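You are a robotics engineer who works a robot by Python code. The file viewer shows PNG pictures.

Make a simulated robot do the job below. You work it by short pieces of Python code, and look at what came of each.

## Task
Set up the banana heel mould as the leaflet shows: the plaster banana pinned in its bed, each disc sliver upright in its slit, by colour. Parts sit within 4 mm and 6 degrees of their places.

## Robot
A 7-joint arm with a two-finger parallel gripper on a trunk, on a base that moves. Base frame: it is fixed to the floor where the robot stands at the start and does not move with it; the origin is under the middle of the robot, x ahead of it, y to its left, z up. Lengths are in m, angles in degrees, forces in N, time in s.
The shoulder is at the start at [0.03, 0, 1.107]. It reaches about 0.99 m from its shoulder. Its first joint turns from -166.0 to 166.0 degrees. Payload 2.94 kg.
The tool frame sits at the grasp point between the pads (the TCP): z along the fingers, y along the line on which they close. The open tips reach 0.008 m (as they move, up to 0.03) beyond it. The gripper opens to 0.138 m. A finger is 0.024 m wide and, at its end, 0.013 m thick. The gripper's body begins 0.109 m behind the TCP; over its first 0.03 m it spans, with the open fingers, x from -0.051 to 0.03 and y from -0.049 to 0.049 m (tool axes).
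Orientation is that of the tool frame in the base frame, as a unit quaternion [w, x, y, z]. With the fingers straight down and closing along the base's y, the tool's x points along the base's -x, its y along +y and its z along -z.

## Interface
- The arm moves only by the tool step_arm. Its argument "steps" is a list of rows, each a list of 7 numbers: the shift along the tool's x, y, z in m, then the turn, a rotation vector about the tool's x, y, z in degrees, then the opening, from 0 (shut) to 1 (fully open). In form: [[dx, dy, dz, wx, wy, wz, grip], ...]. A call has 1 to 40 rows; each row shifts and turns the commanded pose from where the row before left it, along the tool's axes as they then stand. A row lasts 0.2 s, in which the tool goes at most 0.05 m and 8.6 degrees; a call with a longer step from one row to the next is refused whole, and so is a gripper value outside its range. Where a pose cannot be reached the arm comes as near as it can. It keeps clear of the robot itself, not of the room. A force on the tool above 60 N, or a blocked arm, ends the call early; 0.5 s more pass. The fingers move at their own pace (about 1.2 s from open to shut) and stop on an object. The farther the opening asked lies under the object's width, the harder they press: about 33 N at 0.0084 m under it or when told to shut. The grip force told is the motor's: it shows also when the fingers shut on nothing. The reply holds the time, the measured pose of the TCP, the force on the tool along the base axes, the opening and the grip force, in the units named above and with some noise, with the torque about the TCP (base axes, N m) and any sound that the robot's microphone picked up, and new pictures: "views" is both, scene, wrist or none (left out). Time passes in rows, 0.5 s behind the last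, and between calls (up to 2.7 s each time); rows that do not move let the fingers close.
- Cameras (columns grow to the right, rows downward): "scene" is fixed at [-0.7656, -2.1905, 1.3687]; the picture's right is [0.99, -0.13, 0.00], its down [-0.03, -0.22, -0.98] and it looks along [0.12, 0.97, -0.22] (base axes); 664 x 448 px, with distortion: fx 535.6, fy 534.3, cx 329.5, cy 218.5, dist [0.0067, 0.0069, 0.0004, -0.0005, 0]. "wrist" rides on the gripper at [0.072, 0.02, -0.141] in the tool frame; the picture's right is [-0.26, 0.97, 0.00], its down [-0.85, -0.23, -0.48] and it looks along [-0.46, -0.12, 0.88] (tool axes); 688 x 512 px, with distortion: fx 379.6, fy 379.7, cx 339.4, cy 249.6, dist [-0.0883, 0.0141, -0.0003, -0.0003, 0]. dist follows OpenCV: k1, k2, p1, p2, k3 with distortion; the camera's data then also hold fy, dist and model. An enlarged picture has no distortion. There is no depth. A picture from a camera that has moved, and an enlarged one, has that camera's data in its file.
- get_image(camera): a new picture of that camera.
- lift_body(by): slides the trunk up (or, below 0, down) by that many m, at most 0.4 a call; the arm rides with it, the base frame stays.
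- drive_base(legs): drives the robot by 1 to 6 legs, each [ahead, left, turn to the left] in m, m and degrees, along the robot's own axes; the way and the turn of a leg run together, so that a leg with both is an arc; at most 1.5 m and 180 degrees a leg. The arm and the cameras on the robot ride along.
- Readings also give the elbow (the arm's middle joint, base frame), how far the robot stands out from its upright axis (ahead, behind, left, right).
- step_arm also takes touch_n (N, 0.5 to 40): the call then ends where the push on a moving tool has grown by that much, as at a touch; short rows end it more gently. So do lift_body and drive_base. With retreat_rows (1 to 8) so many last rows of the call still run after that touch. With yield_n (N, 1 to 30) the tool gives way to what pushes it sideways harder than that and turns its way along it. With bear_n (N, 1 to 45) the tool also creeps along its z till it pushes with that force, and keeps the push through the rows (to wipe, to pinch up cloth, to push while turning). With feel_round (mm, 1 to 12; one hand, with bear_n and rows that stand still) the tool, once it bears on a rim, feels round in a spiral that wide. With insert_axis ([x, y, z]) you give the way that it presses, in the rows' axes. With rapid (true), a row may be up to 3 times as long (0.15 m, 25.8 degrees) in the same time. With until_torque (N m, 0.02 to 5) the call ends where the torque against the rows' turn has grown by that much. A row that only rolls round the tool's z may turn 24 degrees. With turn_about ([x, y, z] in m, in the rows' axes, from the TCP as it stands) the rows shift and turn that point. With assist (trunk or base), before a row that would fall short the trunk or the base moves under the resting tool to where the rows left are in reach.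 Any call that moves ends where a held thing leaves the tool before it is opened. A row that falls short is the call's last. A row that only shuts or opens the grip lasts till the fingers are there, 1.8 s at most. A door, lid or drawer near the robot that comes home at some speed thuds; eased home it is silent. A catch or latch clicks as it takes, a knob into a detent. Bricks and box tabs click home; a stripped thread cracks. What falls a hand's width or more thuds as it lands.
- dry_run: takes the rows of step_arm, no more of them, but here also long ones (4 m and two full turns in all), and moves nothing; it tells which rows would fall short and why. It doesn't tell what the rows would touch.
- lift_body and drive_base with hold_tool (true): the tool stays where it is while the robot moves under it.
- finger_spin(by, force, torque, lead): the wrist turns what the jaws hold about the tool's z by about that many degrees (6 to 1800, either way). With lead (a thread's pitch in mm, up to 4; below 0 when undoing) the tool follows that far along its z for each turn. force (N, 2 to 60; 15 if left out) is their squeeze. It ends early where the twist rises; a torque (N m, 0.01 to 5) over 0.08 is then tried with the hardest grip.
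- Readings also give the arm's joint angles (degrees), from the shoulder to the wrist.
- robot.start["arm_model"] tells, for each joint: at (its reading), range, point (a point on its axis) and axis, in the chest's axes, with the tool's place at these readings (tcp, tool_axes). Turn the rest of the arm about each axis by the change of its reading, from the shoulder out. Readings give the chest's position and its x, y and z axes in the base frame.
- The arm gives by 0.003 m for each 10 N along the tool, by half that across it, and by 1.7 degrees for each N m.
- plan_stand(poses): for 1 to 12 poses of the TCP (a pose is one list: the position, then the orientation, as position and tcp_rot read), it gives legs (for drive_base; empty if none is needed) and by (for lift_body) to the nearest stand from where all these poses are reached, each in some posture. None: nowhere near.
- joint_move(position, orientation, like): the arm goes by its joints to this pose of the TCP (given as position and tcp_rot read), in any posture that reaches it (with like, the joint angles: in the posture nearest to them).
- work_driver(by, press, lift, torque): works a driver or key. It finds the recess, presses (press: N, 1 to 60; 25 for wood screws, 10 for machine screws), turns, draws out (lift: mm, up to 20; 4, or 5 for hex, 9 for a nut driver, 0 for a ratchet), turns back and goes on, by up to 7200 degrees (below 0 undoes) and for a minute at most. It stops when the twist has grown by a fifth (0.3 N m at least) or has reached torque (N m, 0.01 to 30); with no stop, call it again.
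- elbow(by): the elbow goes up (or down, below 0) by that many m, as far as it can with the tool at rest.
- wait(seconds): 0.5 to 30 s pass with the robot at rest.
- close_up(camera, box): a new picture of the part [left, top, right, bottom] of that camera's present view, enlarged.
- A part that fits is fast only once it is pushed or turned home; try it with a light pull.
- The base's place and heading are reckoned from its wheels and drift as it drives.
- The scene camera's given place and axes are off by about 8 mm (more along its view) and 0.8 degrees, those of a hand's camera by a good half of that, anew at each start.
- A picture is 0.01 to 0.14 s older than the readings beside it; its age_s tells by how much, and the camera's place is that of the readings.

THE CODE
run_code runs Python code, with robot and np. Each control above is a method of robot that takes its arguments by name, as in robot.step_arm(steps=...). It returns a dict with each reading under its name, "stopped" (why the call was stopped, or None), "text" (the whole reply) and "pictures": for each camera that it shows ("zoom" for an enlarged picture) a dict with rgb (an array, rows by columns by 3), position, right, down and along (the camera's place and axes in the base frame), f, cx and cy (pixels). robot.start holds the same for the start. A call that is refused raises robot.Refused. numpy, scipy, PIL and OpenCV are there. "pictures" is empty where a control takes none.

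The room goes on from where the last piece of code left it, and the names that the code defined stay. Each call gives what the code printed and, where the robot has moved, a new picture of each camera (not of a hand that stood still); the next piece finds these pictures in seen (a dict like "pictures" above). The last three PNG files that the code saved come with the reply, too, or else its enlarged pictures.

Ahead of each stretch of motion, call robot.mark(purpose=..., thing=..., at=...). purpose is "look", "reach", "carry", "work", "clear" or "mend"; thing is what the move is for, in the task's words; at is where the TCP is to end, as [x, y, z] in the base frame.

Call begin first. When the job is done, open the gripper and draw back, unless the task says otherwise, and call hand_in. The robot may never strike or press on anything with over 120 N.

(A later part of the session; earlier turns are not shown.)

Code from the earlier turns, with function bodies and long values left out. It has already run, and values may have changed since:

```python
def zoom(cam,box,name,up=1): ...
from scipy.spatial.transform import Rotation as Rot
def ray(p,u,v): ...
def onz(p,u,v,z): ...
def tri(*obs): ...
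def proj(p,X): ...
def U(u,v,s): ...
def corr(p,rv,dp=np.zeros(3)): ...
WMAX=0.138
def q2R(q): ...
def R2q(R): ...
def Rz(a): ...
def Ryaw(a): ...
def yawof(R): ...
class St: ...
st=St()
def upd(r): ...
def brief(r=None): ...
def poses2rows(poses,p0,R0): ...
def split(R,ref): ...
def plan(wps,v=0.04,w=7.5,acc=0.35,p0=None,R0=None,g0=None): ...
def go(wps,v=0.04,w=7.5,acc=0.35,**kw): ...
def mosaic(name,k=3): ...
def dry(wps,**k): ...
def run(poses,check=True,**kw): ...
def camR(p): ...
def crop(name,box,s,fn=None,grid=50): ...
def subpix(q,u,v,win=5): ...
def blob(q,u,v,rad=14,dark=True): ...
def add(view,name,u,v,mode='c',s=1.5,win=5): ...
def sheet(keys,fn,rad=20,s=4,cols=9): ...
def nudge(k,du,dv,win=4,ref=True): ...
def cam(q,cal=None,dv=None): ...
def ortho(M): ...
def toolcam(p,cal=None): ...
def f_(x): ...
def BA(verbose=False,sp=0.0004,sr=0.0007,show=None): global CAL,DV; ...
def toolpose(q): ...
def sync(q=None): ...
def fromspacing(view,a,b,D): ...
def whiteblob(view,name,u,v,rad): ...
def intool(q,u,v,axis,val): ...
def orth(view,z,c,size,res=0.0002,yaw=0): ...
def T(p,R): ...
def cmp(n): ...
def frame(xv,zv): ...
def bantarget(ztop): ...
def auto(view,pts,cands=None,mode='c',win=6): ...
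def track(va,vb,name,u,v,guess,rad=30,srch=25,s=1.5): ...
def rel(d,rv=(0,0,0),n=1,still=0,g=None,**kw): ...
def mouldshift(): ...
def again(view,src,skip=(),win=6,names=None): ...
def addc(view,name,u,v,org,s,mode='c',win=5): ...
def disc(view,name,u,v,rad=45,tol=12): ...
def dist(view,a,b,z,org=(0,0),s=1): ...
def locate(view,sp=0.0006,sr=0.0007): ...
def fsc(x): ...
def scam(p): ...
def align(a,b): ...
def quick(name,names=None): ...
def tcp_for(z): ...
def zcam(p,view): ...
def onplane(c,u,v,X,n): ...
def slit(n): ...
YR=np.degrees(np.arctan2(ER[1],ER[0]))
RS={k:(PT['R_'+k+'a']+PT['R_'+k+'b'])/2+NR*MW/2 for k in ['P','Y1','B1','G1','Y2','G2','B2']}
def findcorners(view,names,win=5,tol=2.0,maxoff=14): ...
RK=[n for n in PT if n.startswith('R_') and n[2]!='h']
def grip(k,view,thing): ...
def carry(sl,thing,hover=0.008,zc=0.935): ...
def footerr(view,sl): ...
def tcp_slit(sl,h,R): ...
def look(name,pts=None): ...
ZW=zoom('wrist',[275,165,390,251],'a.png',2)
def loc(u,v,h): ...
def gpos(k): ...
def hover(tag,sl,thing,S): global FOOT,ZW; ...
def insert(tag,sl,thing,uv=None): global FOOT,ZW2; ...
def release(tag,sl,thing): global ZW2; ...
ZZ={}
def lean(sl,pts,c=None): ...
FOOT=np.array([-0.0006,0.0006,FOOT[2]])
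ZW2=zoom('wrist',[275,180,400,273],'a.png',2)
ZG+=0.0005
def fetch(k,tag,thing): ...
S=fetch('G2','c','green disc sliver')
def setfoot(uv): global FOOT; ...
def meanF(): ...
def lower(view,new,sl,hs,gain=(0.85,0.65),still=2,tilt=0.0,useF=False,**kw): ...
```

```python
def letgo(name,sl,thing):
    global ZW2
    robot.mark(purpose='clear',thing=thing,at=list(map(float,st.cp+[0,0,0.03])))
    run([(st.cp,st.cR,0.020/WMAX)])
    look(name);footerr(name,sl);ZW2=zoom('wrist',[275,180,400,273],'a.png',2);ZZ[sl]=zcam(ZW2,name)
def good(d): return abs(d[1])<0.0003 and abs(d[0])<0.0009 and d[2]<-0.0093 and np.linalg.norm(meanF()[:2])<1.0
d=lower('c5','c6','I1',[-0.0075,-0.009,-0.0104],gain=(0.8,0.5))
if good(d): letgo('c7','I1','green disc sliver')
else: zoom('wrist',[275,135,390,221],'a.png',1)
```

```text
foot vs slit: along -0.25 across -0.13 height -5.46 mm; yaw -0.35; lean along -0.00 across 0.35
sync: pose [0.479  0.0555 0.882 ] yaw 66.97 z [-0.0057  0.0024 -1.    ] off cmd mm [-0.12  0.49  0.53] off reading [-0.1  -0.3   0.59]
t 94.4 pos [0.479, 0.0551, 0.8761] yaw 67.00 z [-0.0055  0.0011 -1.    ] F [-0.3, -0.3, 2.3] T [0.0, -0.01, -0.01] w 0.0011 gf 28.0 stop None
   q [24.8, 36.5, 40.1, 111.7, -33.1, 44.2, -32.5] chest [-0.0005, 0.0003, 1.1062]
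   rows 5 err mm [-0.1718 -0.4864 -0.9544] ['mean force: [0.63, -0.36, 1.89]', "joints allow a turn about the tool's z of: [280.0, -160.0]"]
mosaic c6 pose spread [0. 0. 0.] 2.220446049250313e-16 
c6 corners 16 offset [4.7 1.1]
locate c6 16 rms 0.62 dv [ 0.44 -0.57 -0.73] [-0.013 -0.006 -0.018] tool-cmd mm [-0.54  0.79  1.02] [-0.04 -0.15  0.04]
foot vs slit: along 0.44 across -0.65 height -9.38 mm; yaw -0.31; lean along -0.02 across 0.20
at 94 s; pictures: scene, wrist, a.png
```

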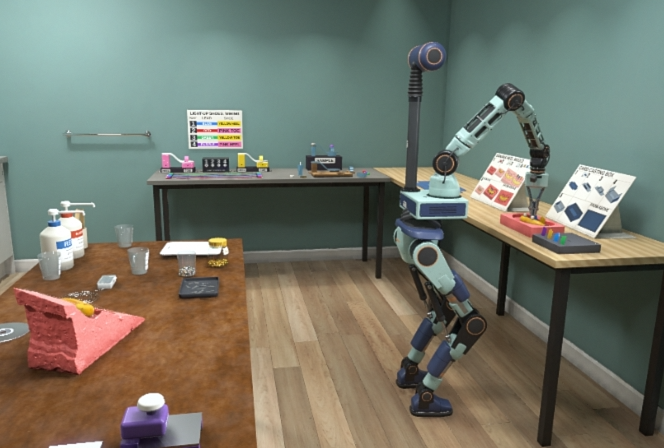

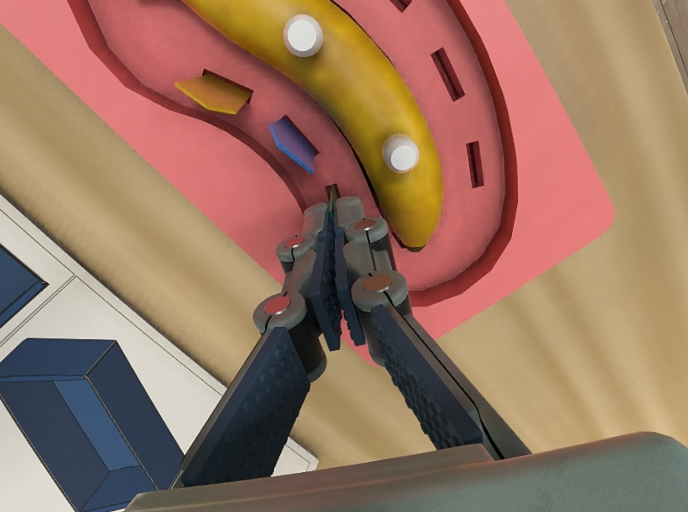

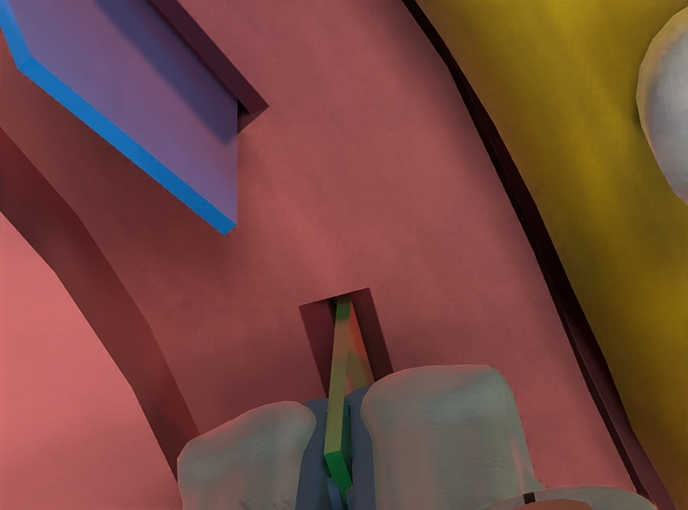

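```python
def centre(view,new,sl,dz=0.0,ga=0.3,gc=1.0):
    d=footerr(view,sl);ce,e,L,_=slit(sl);n=np.array([e[1],-e[0],0])
    rel(-e*d[0]*ga-n*d[1]*gc+[0,0,dz],still=2);look(new);return footerr(new,sl)
def good(d): return abs(d[1])<0.0003 and abs(d[0])<0.0009 and d[2]<-0.0088 and np.linalg.norm(meanF()[:2])<1.0
d=centre('c6','c7','I1',dz=0.0008)
if good(d): letgo('c8','I1','green disc sliver')
else: zoom('wrist',[275,135,390,221],'a.png',1)
```

```text
foot vs slit: along 0.44 across -0.65 height -9.38 mm; yaw -0.31; lean along -0.02 across 0.20
t 95.1 pos [0.4783, 0.055, 0.8768] yaw 67.00 z [-0.0066  0.0028 -1.    ] F [0.2, -0.5, 0.2] T [0.0, 0.03, 0.01] w 0.0011 gf 27.9 stop None
   q [25.0, 36.5, 40.2, 111.5, -33.0, 44.4, -32.8] chest [-0.0004, 0.0004, 1.1061]
   rows 3 err mm [-1.4173 -0.2139 -1.0544] ['mean force: [0.13, 0.05, 0.55]', "joints allow a turn about the tool's z of: [280.0, -160.0]"]
mosaic c7 pose spread [0. 0. 0.] 5.551115123125783e-17 
c7 corners 15 offset [2.3 0.4]
locate c7 15 rms 0.36 dv [ 0.16 -0.44  0.59] [-0.008 -0.004 -0.019] tool-cmd mm [-0.4   0.02  0.11] [-0.04  0.03  0.05]
foot vs slit: along -0.41 across 0.25 height -9.49 mm; yaw -0.30; lean along 0.05 across 0.36
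t 96.1 pos [0.4783, 0.055, 0.8768] yaw 67.00 z [-0.0066  0.0028 -1.    ] F [0.2, 0.1, 1.0] T [-0.02, -0.03, 0.03] w 0.0199 gf 0.1 stop None
   q [25.0, 36.5, 40.2, 111.5, -33.0, 44.4, -32.8] chest [-0.0004, 0.0004, 1.1061]
   rows 1 err mm [-1.4173 -0.2139 -1.0544] ['mean force: [-0.31, -0.03, 0.08]', "joints allow a turn about the tool's z of: [280.0, -160.0]"]
mosaic c8 pose spread [0. 0. 0.] 2.220446049250313e-16 
c8 corners 17 offset [1.9 0.1]
locate c8 17 rms 0.62 dv [ 0.13 -0.38  0.63] [-0.01  -0.002 -0.007] tool-cmd mm [-0.35 -0.    0.15] [-0.03  0.03  0.06]
foot vs slit: along -0.41 across 0.31 height -9.45 mm; yaw -0.29; lean along 0.04 across 0.36
at 96 s; pictures: scene, wrist, a.png
```

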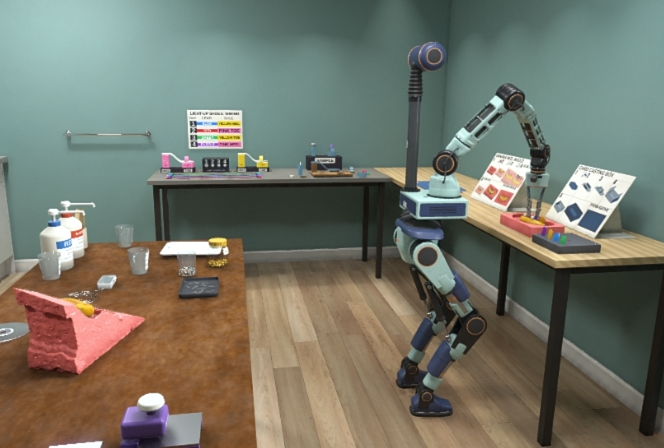

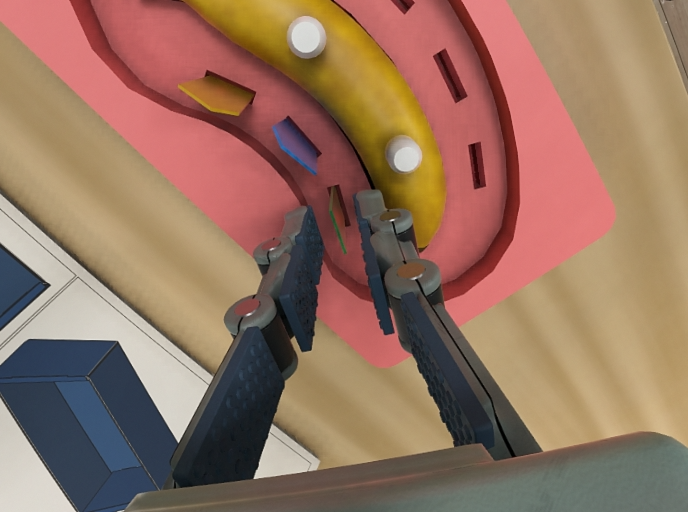

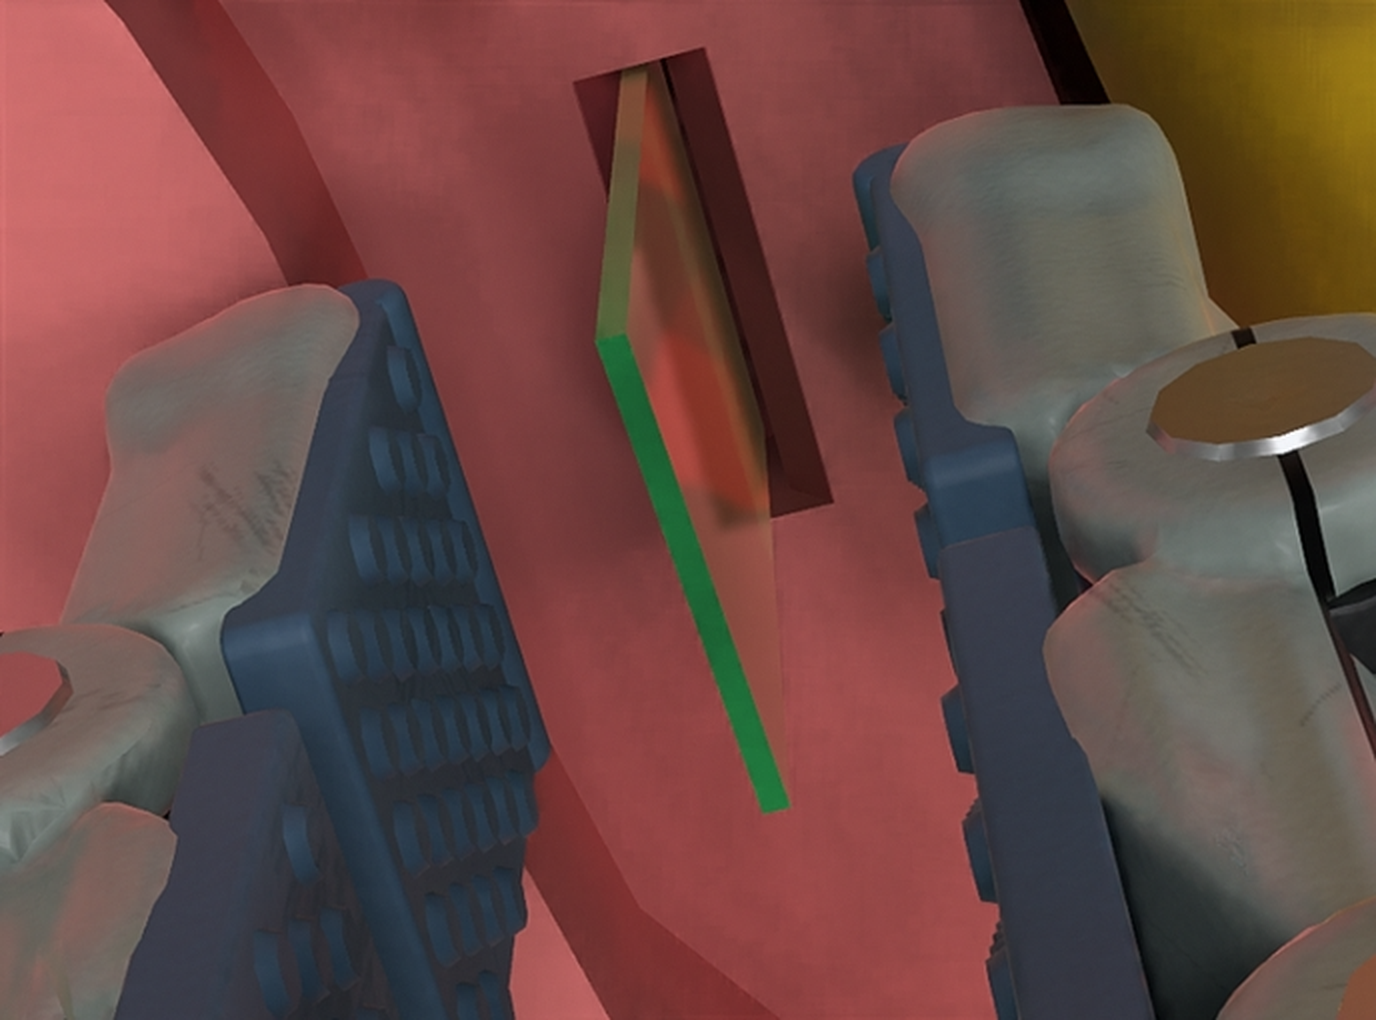

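```python
lean('I1',[(611,339,35.9),(775,810,27.8)])
def fetch(k,tag,thing):
    P0=st.cp.copy();y0=yawof(st.cR);G=gpos(k)
    robot.mark(purpose='reach',thing=thing,at=list(map(float,G)))
    mid=(P0+G)/2;mid[2]=0.93
    ps=plan([(P0+[0,0,0.032],y0,0.021),(mid,(y0+YR)/2,0.026),(G+[0,0,0.041],YR,0.028),(G+[0,0,0.030],YR,0.028)],acc=0.25)
    ps+=[(G+[0,0,z],ps[-1][1],ps[-1][2]) for z in (0.025,0.0225)]
    run(ps)
    look(tag+'1',RK)
    r=grip(k,tag+'1',thing)
    look(tag+'2',RK)
    p2,R2=toolpose(tag+'2');S=R2.T@(RS[k]-p2);print('slot centre in tool',S)
    assert 0.0005<r['width']<0.003
    sync(tag+'2')
    return S
def grip(k,view,thing):
    sync(view);G=gpos(k);G[:2]=st.cp[:2]+0.8*(G[:2]-st.cp[:2])
    robot.mark(purpose='reach',thing=thing,at=list(map(float,G)))
    y,t=split(st.cR,YR)
    ps=plan([(G,((y+YR)/2,t/2),0.028)],v=0.012,acc=0.5)
    ps+=[(G,ps[-1][1],0.0),(G,ps[-1][1],0.0)]
    return run(ps)
def carry(sl,thing,hover=0.008,zc=0.935):
    ce,e,L,_=slit(sl);y=np.degrees(np.arctan2(e[1],e[0]));P0=st.cp.copy()
    Hh=tcp_slit(sl,hover,Ryaw(y))
    robot.mark(purpose='carry',thing=thing,at=list(map(float,tcp_slit(sl,-0.01,Ryaw(y)))))
    mid=(P0+Hh)/2;mid[2]=zc+0.012
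    a=P0.copy();a[2]=P0[2]+0.02
    a2=P0+(Hh-P0)*0.02;a2[2]=zc-0.003
    b=Hh.copy();b[2]=zc-0.003
    ps=plan([(a,YR,None),(a2,YR,None),(mid,(YR+y)/2,None),(b,y,None),(Hh+[0,0,0.007],y,None)],acc=0.2)
    ps+=[(Hh+[0,0,z],ps[-1][1],0) for z in (0.0025,0)]
    return run(ps)
sync('c8')
for sl_ in ['O1','O2','O3','O4']:
    ce,e,L,_=slit(sl_);y=np.degrees(np.arctan2(e[1],e[0]))
    print(sl_,dry([(st.cp+[0,0,0.05],80,None),(gpos('G1'),YR,None),([0.39,-0.15,0.95],YR,None),(ce+[0,0,0.11],y,None),(ce+[0,0,0.046],y,None)])['text'])
```

```text
I1 [-13.15   0.61  35.93] lean 0.8 deg
I1 [13.4   0.73 27.83] lean 1.2 deg
sync: pose [0.4794 0.0552 0.878 ] yaw 67.03 z [-0.0062  0.0018 -1.    ] off cmd mm [-0.35 -0.    0.15] off reading [1.07 0.21 1.21]
O1 every row is in reach
O2 every row is in reach
O3 every row is in reach
O4 every row is in reach
at 96 s; pictures: scene, wrist
```

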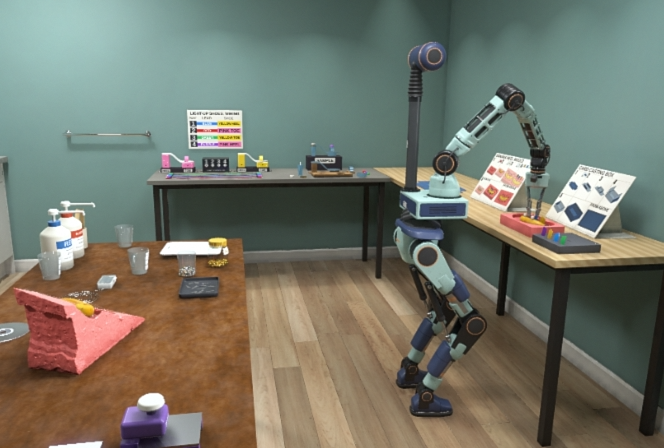

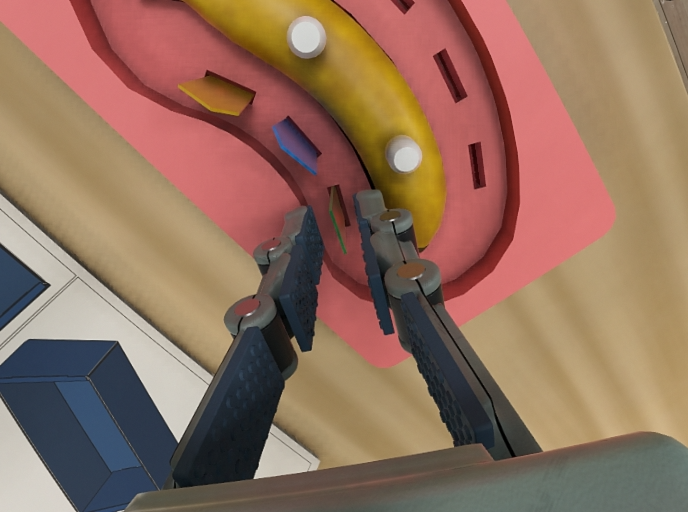

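```python
S=fetch('G1','d','green disc sliver')
hover('d','O4','green disc sliver',S)
SP=zoom('scene',[490,190,590,257],'b.png',1.5)
```

```text
t 99.9 pos [0.3856, -0.3448, 0.8991] yaw 92.68 z [ 0. -0. -1.] F [0.2, 0.5, 0.5] T [0.0, 0.01, -0.01] w 0.0287 gf 0.0 stop None
   q [77.3, 40.8, 45.0, 102.0, -35.6, 52.5, -109.3] chest [-0.0004, 0.0003, 1.1055]
   rows 17 err mm [-0.7712 -0.6218 -2.248 ] ["joints allow a turn about the tool's z of: [350.0, -80.0]"]
mosaic d1 pose spread [0. 0. 0.] 3.3306690738754696e-16 
d1 corners 8 offset [ 5.5 -1.5]
locate d1 8 rms 0.53 dv [ 0.95  0.13 -0.03] [-0.002 -0.003 -0.026] tool-cmd mm [-0.2  -0.61 -1.63] [ 0.06 -0.05  0.37]
sync: pose [ 0.3862 -0.3448  0.8997] yaw 92.81 z [ 0.0008  0.0011 -1.    ] off cmd mm [-0.2  -0.61 -1.63] off reading [0.57 0.01 0.62]
t 101.7 pos [0.3856, -0.344, 0.8803] yaw 92.11 z [-0.0001  0.0028 -1.    ] F [0.1, 0.6, 0.6] T [0.02, -0.05, 0.01] w 0.0008 gf 28.3 stop None
   q [76.1, 42.4, 43.2, 102.6, -37.0, 50.2, -107.7] chest [-0.0004, 0.0004, 1.1055]
   rows 5 err mm [-0.7316  0.2998  1.452 ] ['mean force: [-0.12, -0.18, -0.19]', "joints allow a turn about the tool's z of: [350.0, -80.0]"]
mosaic d2 pose spread [0. 0. 0.] 3.3306690738754696e-16 
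d2 corners 3 offset [-4.6 -2.7]
locate d2 3 rms 0.79 dv [-0.71  0.83  0.13] [ 0.005  0.009 -0.009] tool-cmd mm [-0.38 -0.81  1.9 ] [ 0.09  0.02 -0.41]
slot centre in tool [-0.0008  0.0001  0.0507]
sync: pose [ 0.3859 -0.3451  0.8807] yaw 92.21 z [ 0.      0.0022 -1.    ] off cmd mm [-0.38 -0.81  1.9 ] off reading [ 0.35 -1.11  0.44]
t 105.2 pos [0.4151, -0.0538, 0.8938] yaw 116.40 z [ 0.003  -0.0066 -1.    ] F [-0.7, 0.3, 0.8] T [0.02, -0.01, 0.01] w 0.0008 gf 28.4 stop None
   q [52.8, 31.2, 53.4, 124.3, -38.6, 42.6, -90.0] chest [0.0004, -0.0, 1.107]
   rows 16 err mm [ 0.096   1.3639 -1.7853] ["joints allow a turn about the tool's z of: [350.0, -100.0]"]
mosaic d3 pose spread [0. 0. 0.] 2.220446049250313e-16 
d3 corners 10 offset [ 2.9 -0.6]
locate d3 10 rms 0.60 dv [ 0.38  0.38 -0.12] [-0.007 -0.007 -0.019] tool-cmd mm [ 0.25  1.56 -2.27] [-0.29 -0.22  0.18]
foot vs slit: along 0.91 across 0.99 height 4.73 mm; yaw 0.18; lean along 0.35 across -0.07
foot corner expected at [700.057 594.667]
at 105 s; pictures: scene, wrist, a.png, b.png
```

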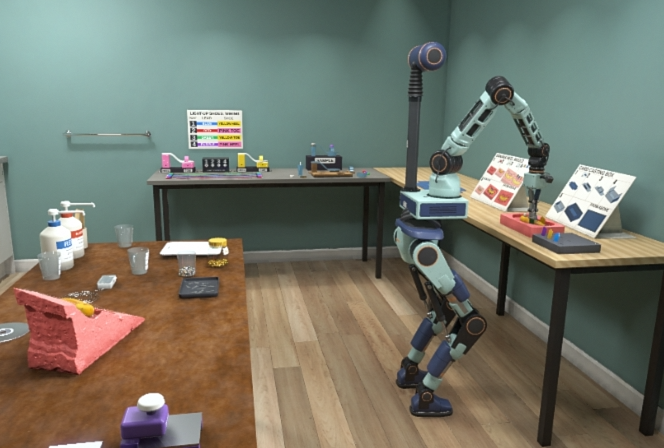

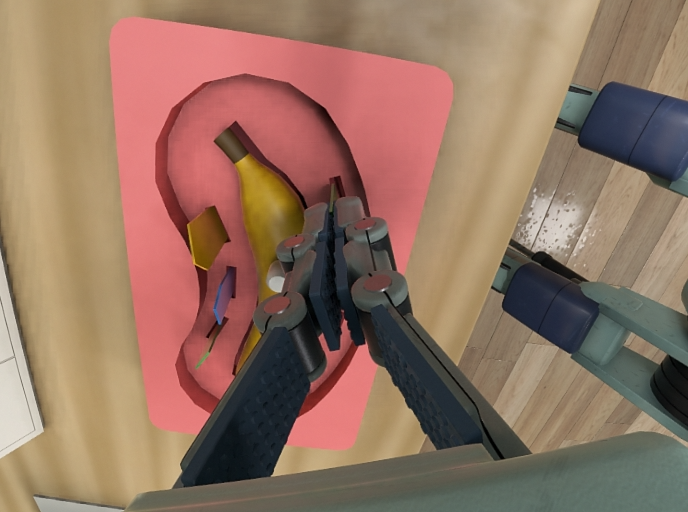

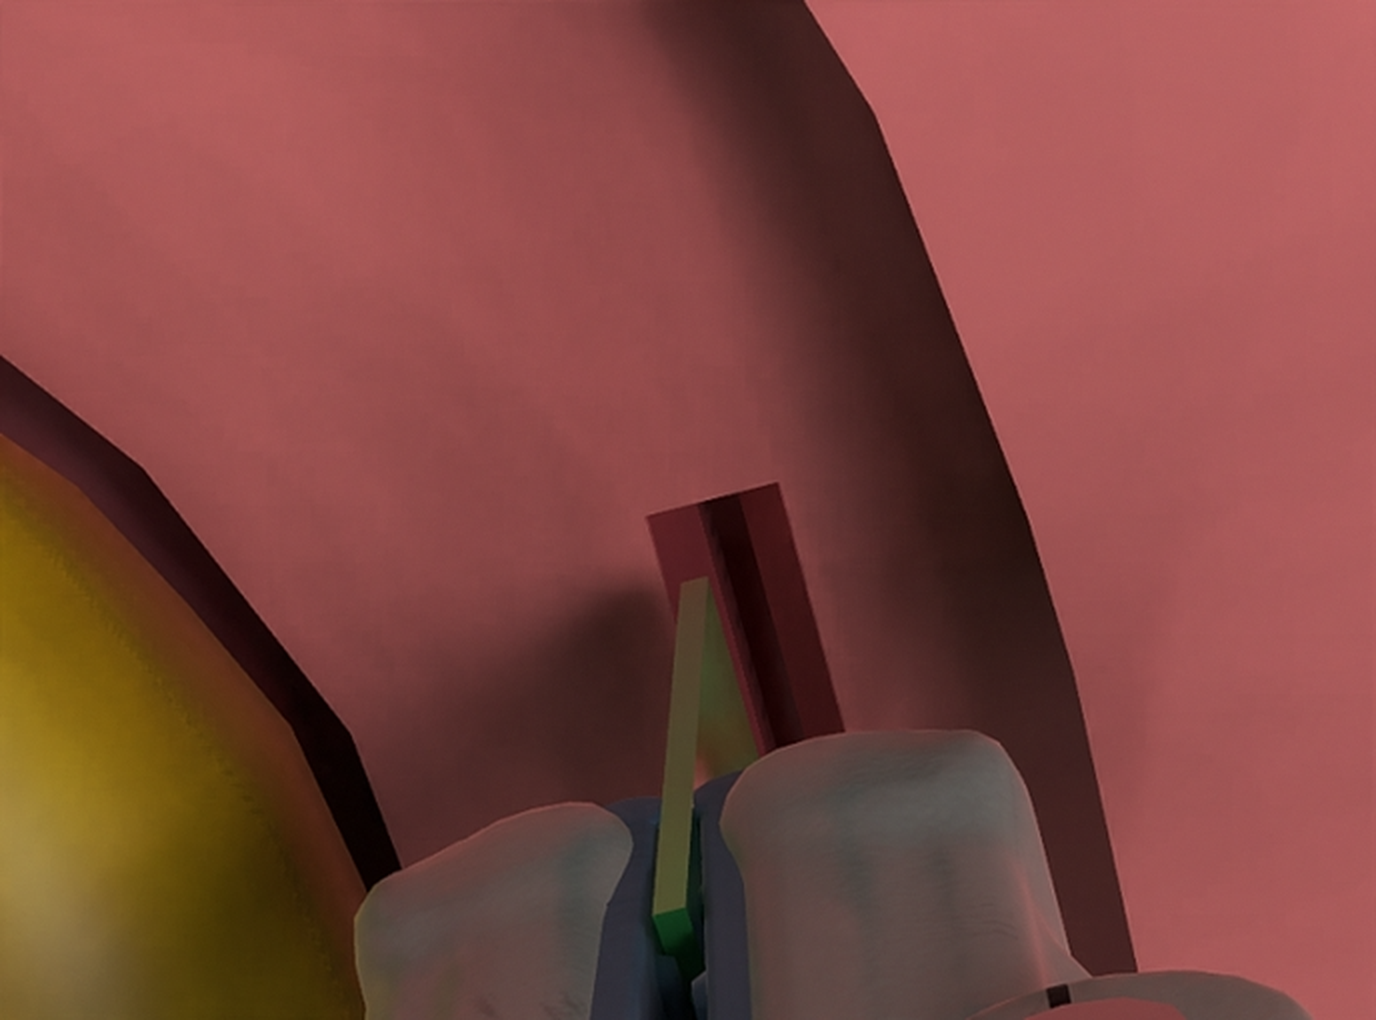

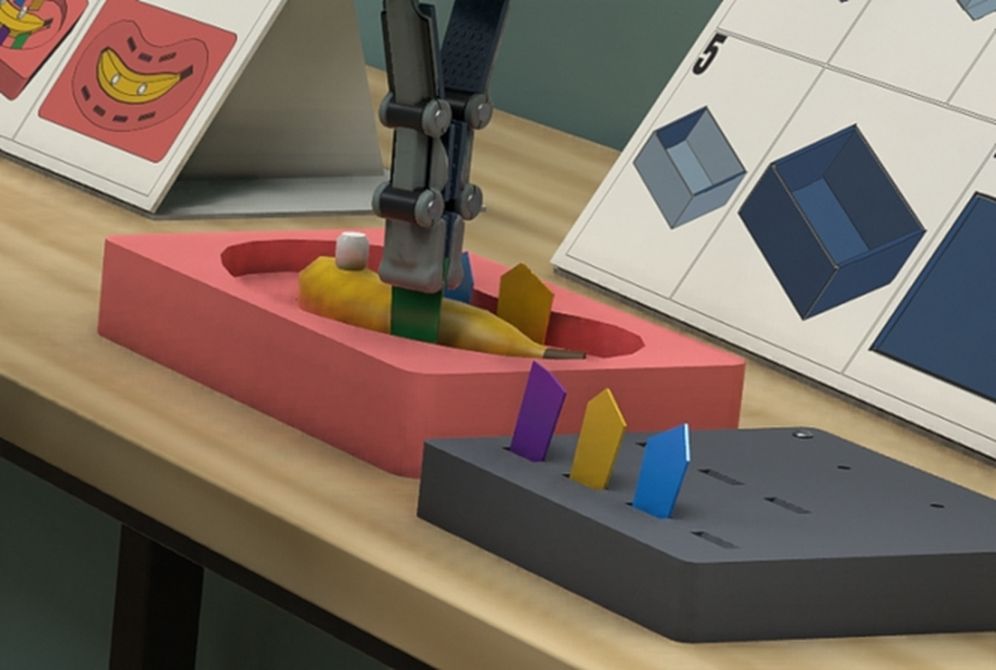

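```python
FOOT[2]=0.0597;setfoot((694,580))
def seat(tag,sl,thing):
    robot.mark(purpose='work',thing=thing,at=list(map(float,tcp_slit(sl,-0.01,st.cR))))
    d=lower(tag+'3',tag+'4',sl,[0.002,-0.001,-0.004,-0.007,-0.009,-0.010],gain=(0.85,0.65),touch_n=5)
    if good(d): letgo(tag+'5',sl,thing)
    else: print('not yet');zoom('wrist',[275,135,390,221],'a.png',1)
seat('d','O4','green disc sliver')
```

```text
FOOT [0.0001 0.0006 0.0597]
foot vs slit: along -0.08 across 1.00 height 5.52 mm; yaw 0.18; lean along 0.35 across -0.07
sync: pose [ 0.4153 -0.0536  0.8933] yaw 116.61 z [ 0.0039 -0.005  -1.    ] off cmd mm [ 0.25  1.56 -2.27] off reading [ 0.16  0.2  -0.48]
t 107.0 pos [0.4155, -0.0536, 0.8796] yaw 116.56 z [ 0.0036 -0.0093 -1.    ] F [0.0, 0.2, 0.0] T [-0.02, 0.01, 0.0] w 0.0008 gf 28.4 stop None
   q [51.0, 32.6, 51.2, 124.8, -40.7, 40.8, -88.2] chest [0.0003, -0.0, 1.107]
   rows 8 err mm [1.0374 0.2435 1.8074] ['mean force: [-0.05, 0.29, -0.12]', "joints allow a turn about the tool's z of: [350.0, -100.0]"]
mosaic d4 pose spread [0. 0. 0.] 2.220446049250313e-16 
d4 corners 9 offset [-0.8  2.5]
locate d4 9 rms 0.63 dv [ 0.01  0.15 -0.91] [-0.016  0.002 -0.01 ] tool-cmd mm [-0.13  0.09  1.94] [-0.09  0.05  0.02]
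foot vs slit: along 0.13 across 0.02 height -8.06 mm; yaw 0.21; lean along 0.41 across 0.01
not yet
at 107 s; pictures: scene, wrist, a.png
```

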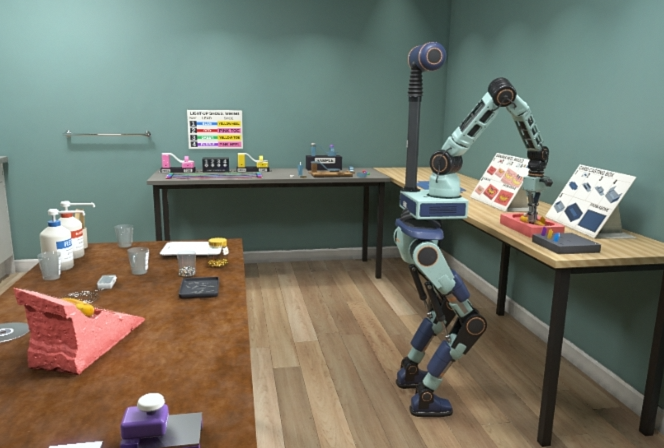

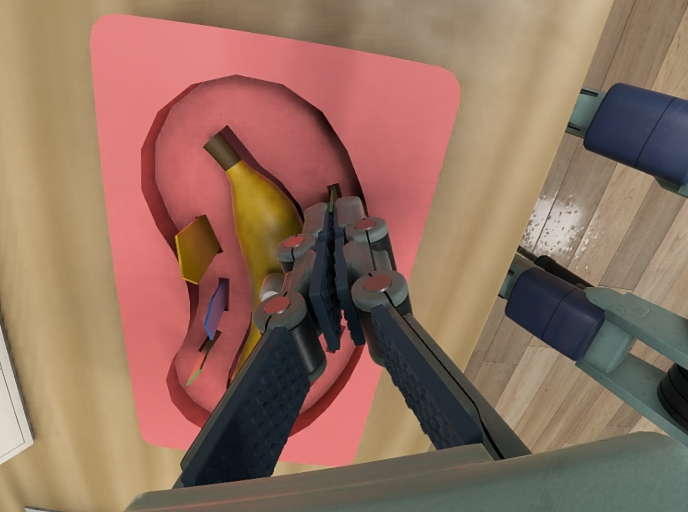

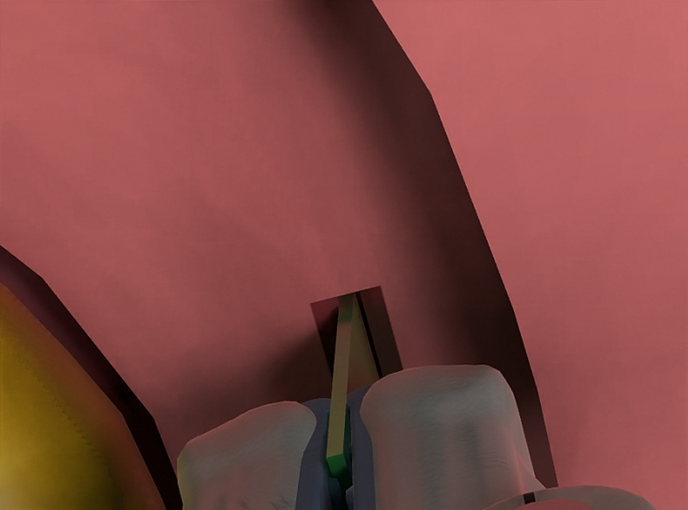

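```python
d=centre('d4','d5','O4',dz=-0.0017,ga=0,gc=0)
if good(d): letgo('d6','O4','green disc sliver')
else: zoom('wrist',[275,135,390,221],'a.png',1)
```

```text
foot vs slit: along 0.13 across 0.02 height -8.06 mm; yaw 0.21; lean along 0.41 across 0.01
t 107.7 pos [0.4155, -0.0539, 0.8775] yaw 116.56 z [ 0.0026 -0.011  -0.9999] F [0.8, -1.4, 6.0] T [-0.03, 0.06, 0.0] w 0.0008 gf 28.2 stop None
   q [50.6, 32.7, 50.9, 124.7, -41.0, 40.8, -87.9] chest [0.0, -0.0001, 1.1071]
   rows 3 err mm [ 1.0374 -0.0565  1.4074] ['mean force: [-0.42, -1.58, 5.38]', "joints allow a turn about the tool's z of: [350.0, -100.0]"]
mosaic d5 pose spread [0. 0. 0.] 3.3306690738754696e-16 
d5 corners 9 offset [-4.   6.1]
locate d5 9 rms 0.40 dv [-0.6  -1.26 -0.19] [-0.022  0.004  0.007] tool-cmd mm [0.27 0.6  2.16] [-0.17  0.06 -0.02]
foot vs slit: along 0.34 across 0.56 height -9.53 mm; yaw 0.16; lean along 0.47 across 0.06
at 108 s; pictures: scene, wrist, a.png
```

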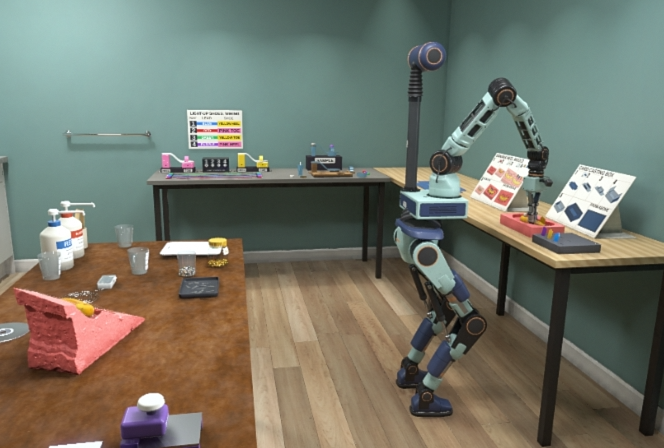

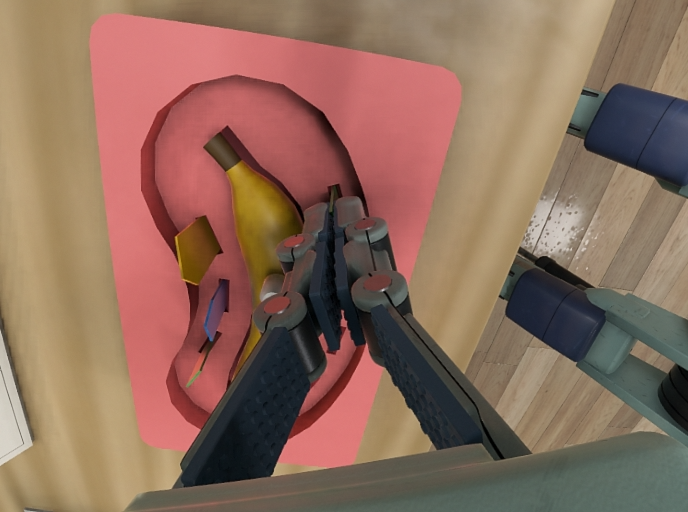

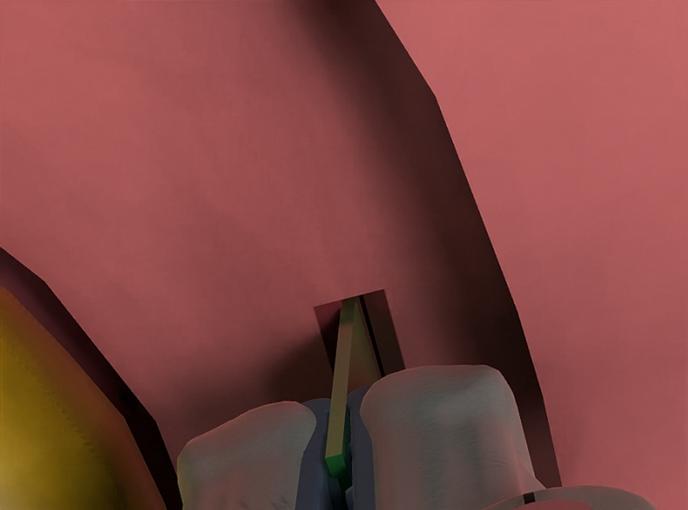

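```python
d=centre('d5','d6','O4',dz=0.0012,ga=0.3,gc=0.7)
if good(d): letgo('d7','O4','green disc sliver')
else: zoom('wrist',[275,135,390,221],'a.png',1)
```

```text
foot vs slit: along 0.34 across 0.56 height -9.53 mm; yaw 0.16; lean along 0.47 across 0.06
t 108.4 pos [0.4155, -0.0541, 0.8775] yaw 116.66 z [ 0.003  -0.0066 -1.    ] F [-0.2, -0.2, 2.7] T [-0.01, 0.05, -0.01] w 0.0008 gf 27.7 stop None
   q [50.8, 32.8, 51.0, 124.7, -40.9, 40.8, -88.1] chest [0.0001, -0.0, 1.107]
   rows 3 err mm [1.3411 0.0098 0.2074] ['mean force: [-0.43, -0.45, 2.94]', "joints allow a turn about the tool's z of: [350.0, -100.0]"]
mosaic d6 pose spread [0. 0. 0.] 3.3306690738754696e-16 
d6 corners 10 offset [ 0.8 -2.7]
locate d6 10 rms 0.43 dv [-0.17  0.25  0.6 ] [ 0.005  0.006 -0.054] tool-cmd mm [0.6  0.72 1.2 ] [-0.14  0.11  0.05]
foot vs slit: along 0.25 across 0.48 height -9.30 mm; yaw 0.23; lean along 0.43 across 0.09
at 108 s; pictures: scene, wrist, a.png
```

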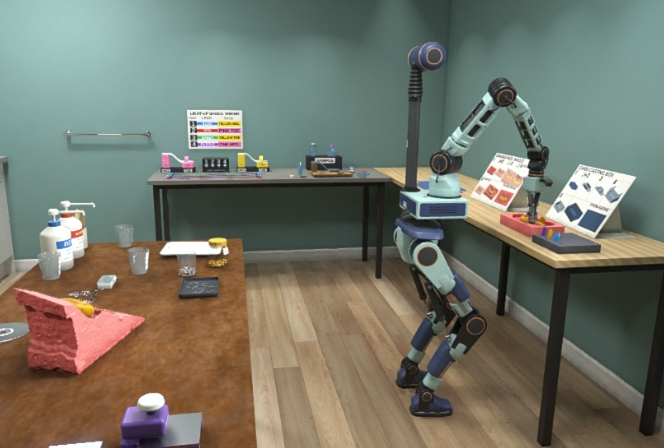

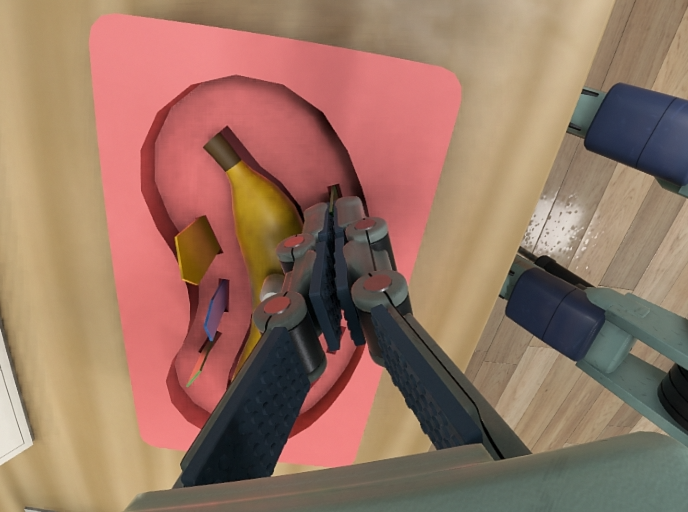

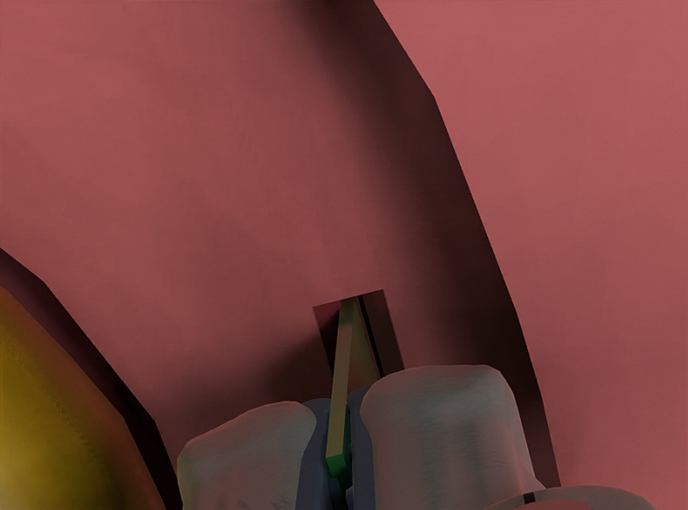

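```python
def good(d): return abs(d[1])<0.00035 and abs(d[0])<0.0009 and d[2]<-0.0084 and np.linalg.norm(meanF()[:2])<0.8 and meanF()[2]<1.5
d=centre('d6','d7','O4',dz=0.0012,ga=0.0,gc=0.7)
if good(d): letgo('d8','O4','green disc sliver')
else: zoom('wrist',[275,135,390,221],'a.png',1)
```

```text
foot vs slit: along 0.25 across 0.48 height -9.30 mm; yaw 0.23; lean along 0.43 across 0.09
t 109.1 pos [0.4143, -0.0539, 0.8785] yaw 116.66 z [ 0.003  -0.0066 -1.    ] F [1.4, -0.5, -0.5] T [-0.02, 0.0, 0.01] w 0.0008 gf 28.2 stop None
   q [51.1, 32.6, 51.2, 124.8, -40.7, 40.8, -88.4] chest [0.0003, -0.0, 1.107]
   rows 3 err mm [0.4425 0.3595 0.0074] ['mean force: [0.4, -0.02, 0.42]', "joints allow a turn about the tool's z of: [350.0, -100.0]"]
mosaic d7 pose spread [0. 0. 0.] 1.1102230246251565e-16 
d7 corners 11 offset [-0.8  2. ]
locate d7 11 rms 0.64 dv [-0.09 -0.32 -0.08] [-0.014 -0.001 -0.016] tool-cmd mm [ 0.79 -0.1   0.84] [-0.05  0.13  0.09]
foot vs slit: along -0.48 across -0.03 height -8.46 mm; yaw 0.28; lean along 0.34 across 0.07
t 109.7 pos [0.4143, -0.0539, 0.8785] yaw 116.66 z [ 0.003  -0.0066 -1.    ] F [-0.6, 0.2, 0.0] T [-0.01, 0.0, 0.0] w 0.0201 gf 0.0 stop None
   q [51.1, 32.6, 51.2, 124.7, -40.7, 40.8, -88.4] chest [0.0003, -0.0, 1.107]
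   rows 1 err mm [0.4425 0.3595 0.0074] ['mean force: [-0.2, -0.11, -0.06]', "joints allow a turn about the tool's z of: [350.0, -100.0]"]
mosaic d8 pose spread [0. 0. 0.] 3.3306690738754696e-16 
d8 corners 21 offset [-0.5  2.7]
locate d8 21 rms 0.51 dv [-0.16 -0.23 -0.09] [-0.038 -0.002 -0.043] tool-cmd mm [ 0.76 -0.06  0.89] [-0.08  0.13  0.06]
foot vs slit: along -0.45 across -0.05 height -8.41 mm; yaw 0.25; lean along 0.37 across 0.08
at 110 s; pictures: scene, wrist, a.png
```

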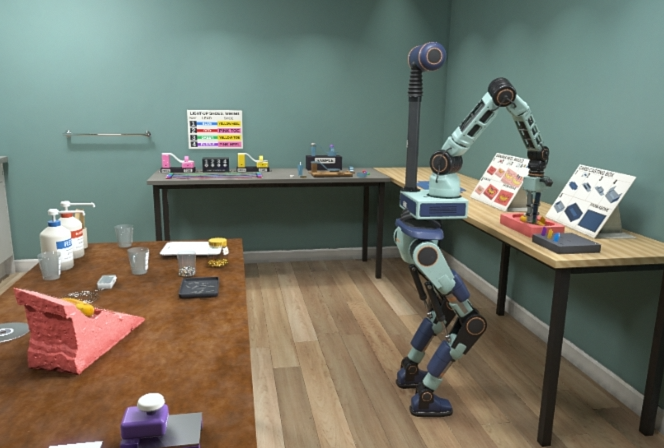

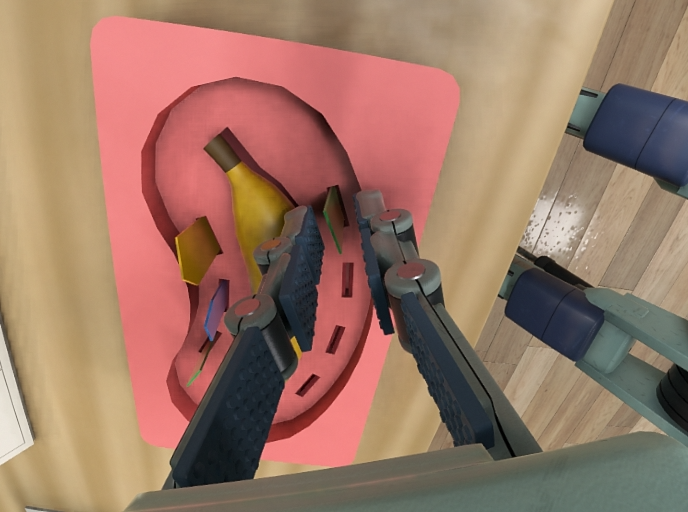

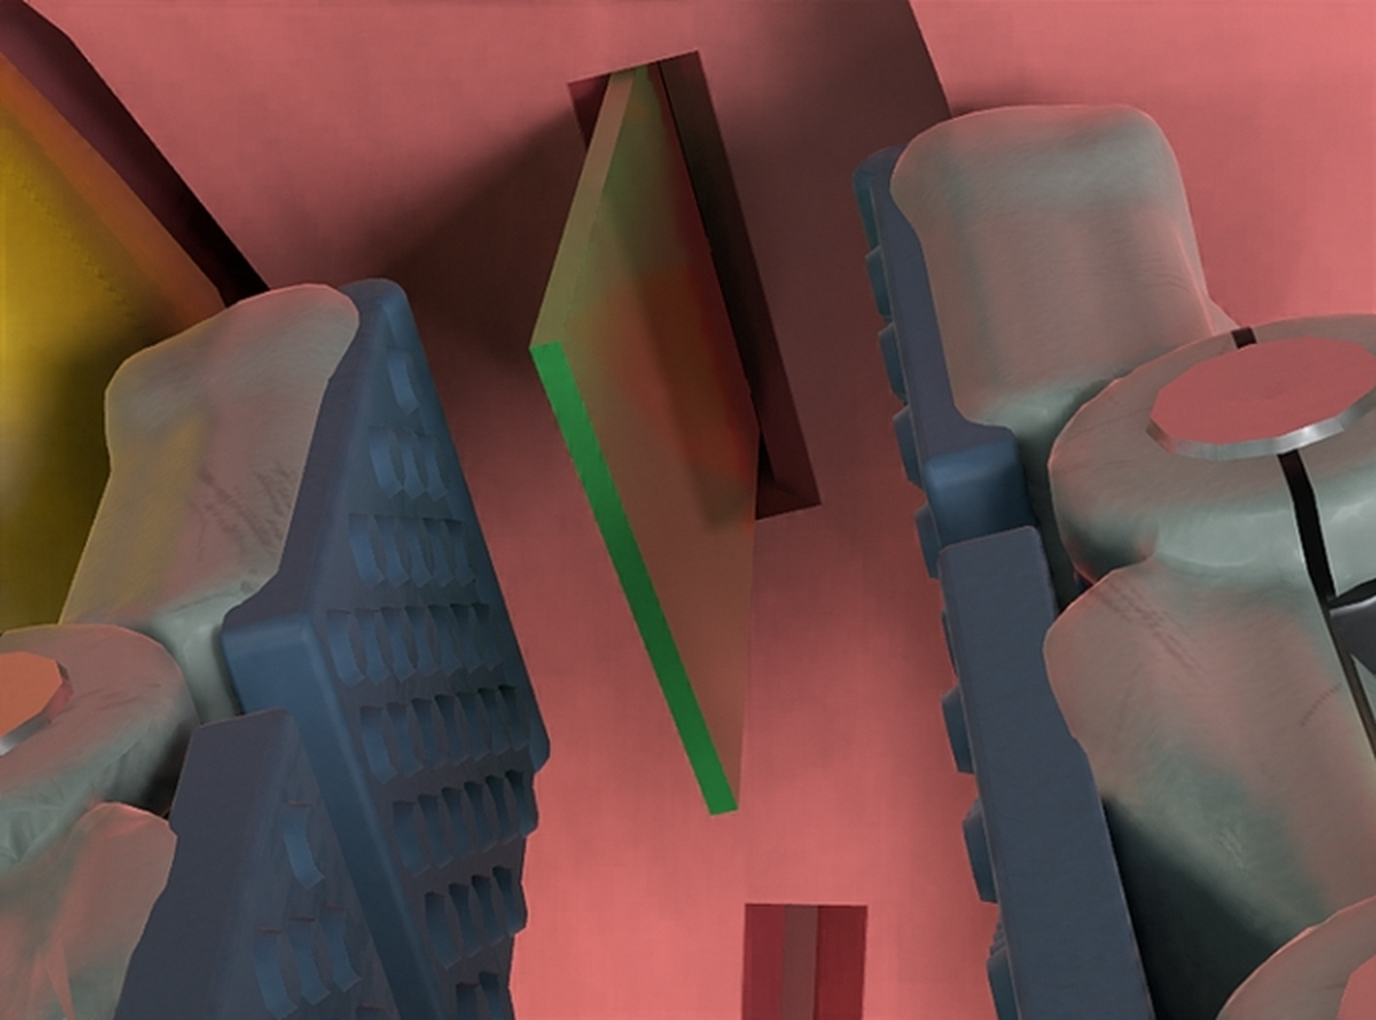

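```python
lean('O4',[(545,345,35.9),(723,812,27.8),(622,70,0),(567,84,0),(698,50,0)])
ZY=zoom('wrist',[140,205,255,291],'a.png',2)
```

```text
O4 [-13.37   2.82  35.93] lean 3.7 deg
O4 [13.2   2.35 27.83] lean 3.8 deg
O4 [-12.19   0.49   0.03] lean 6.8 deg
O4 [-12.19   3.2    0.03] lean 38.1 deg
O4 [-12.22  -3.25   0.03] lean -38.6 deg
at 110 s; pictures: a.png
```

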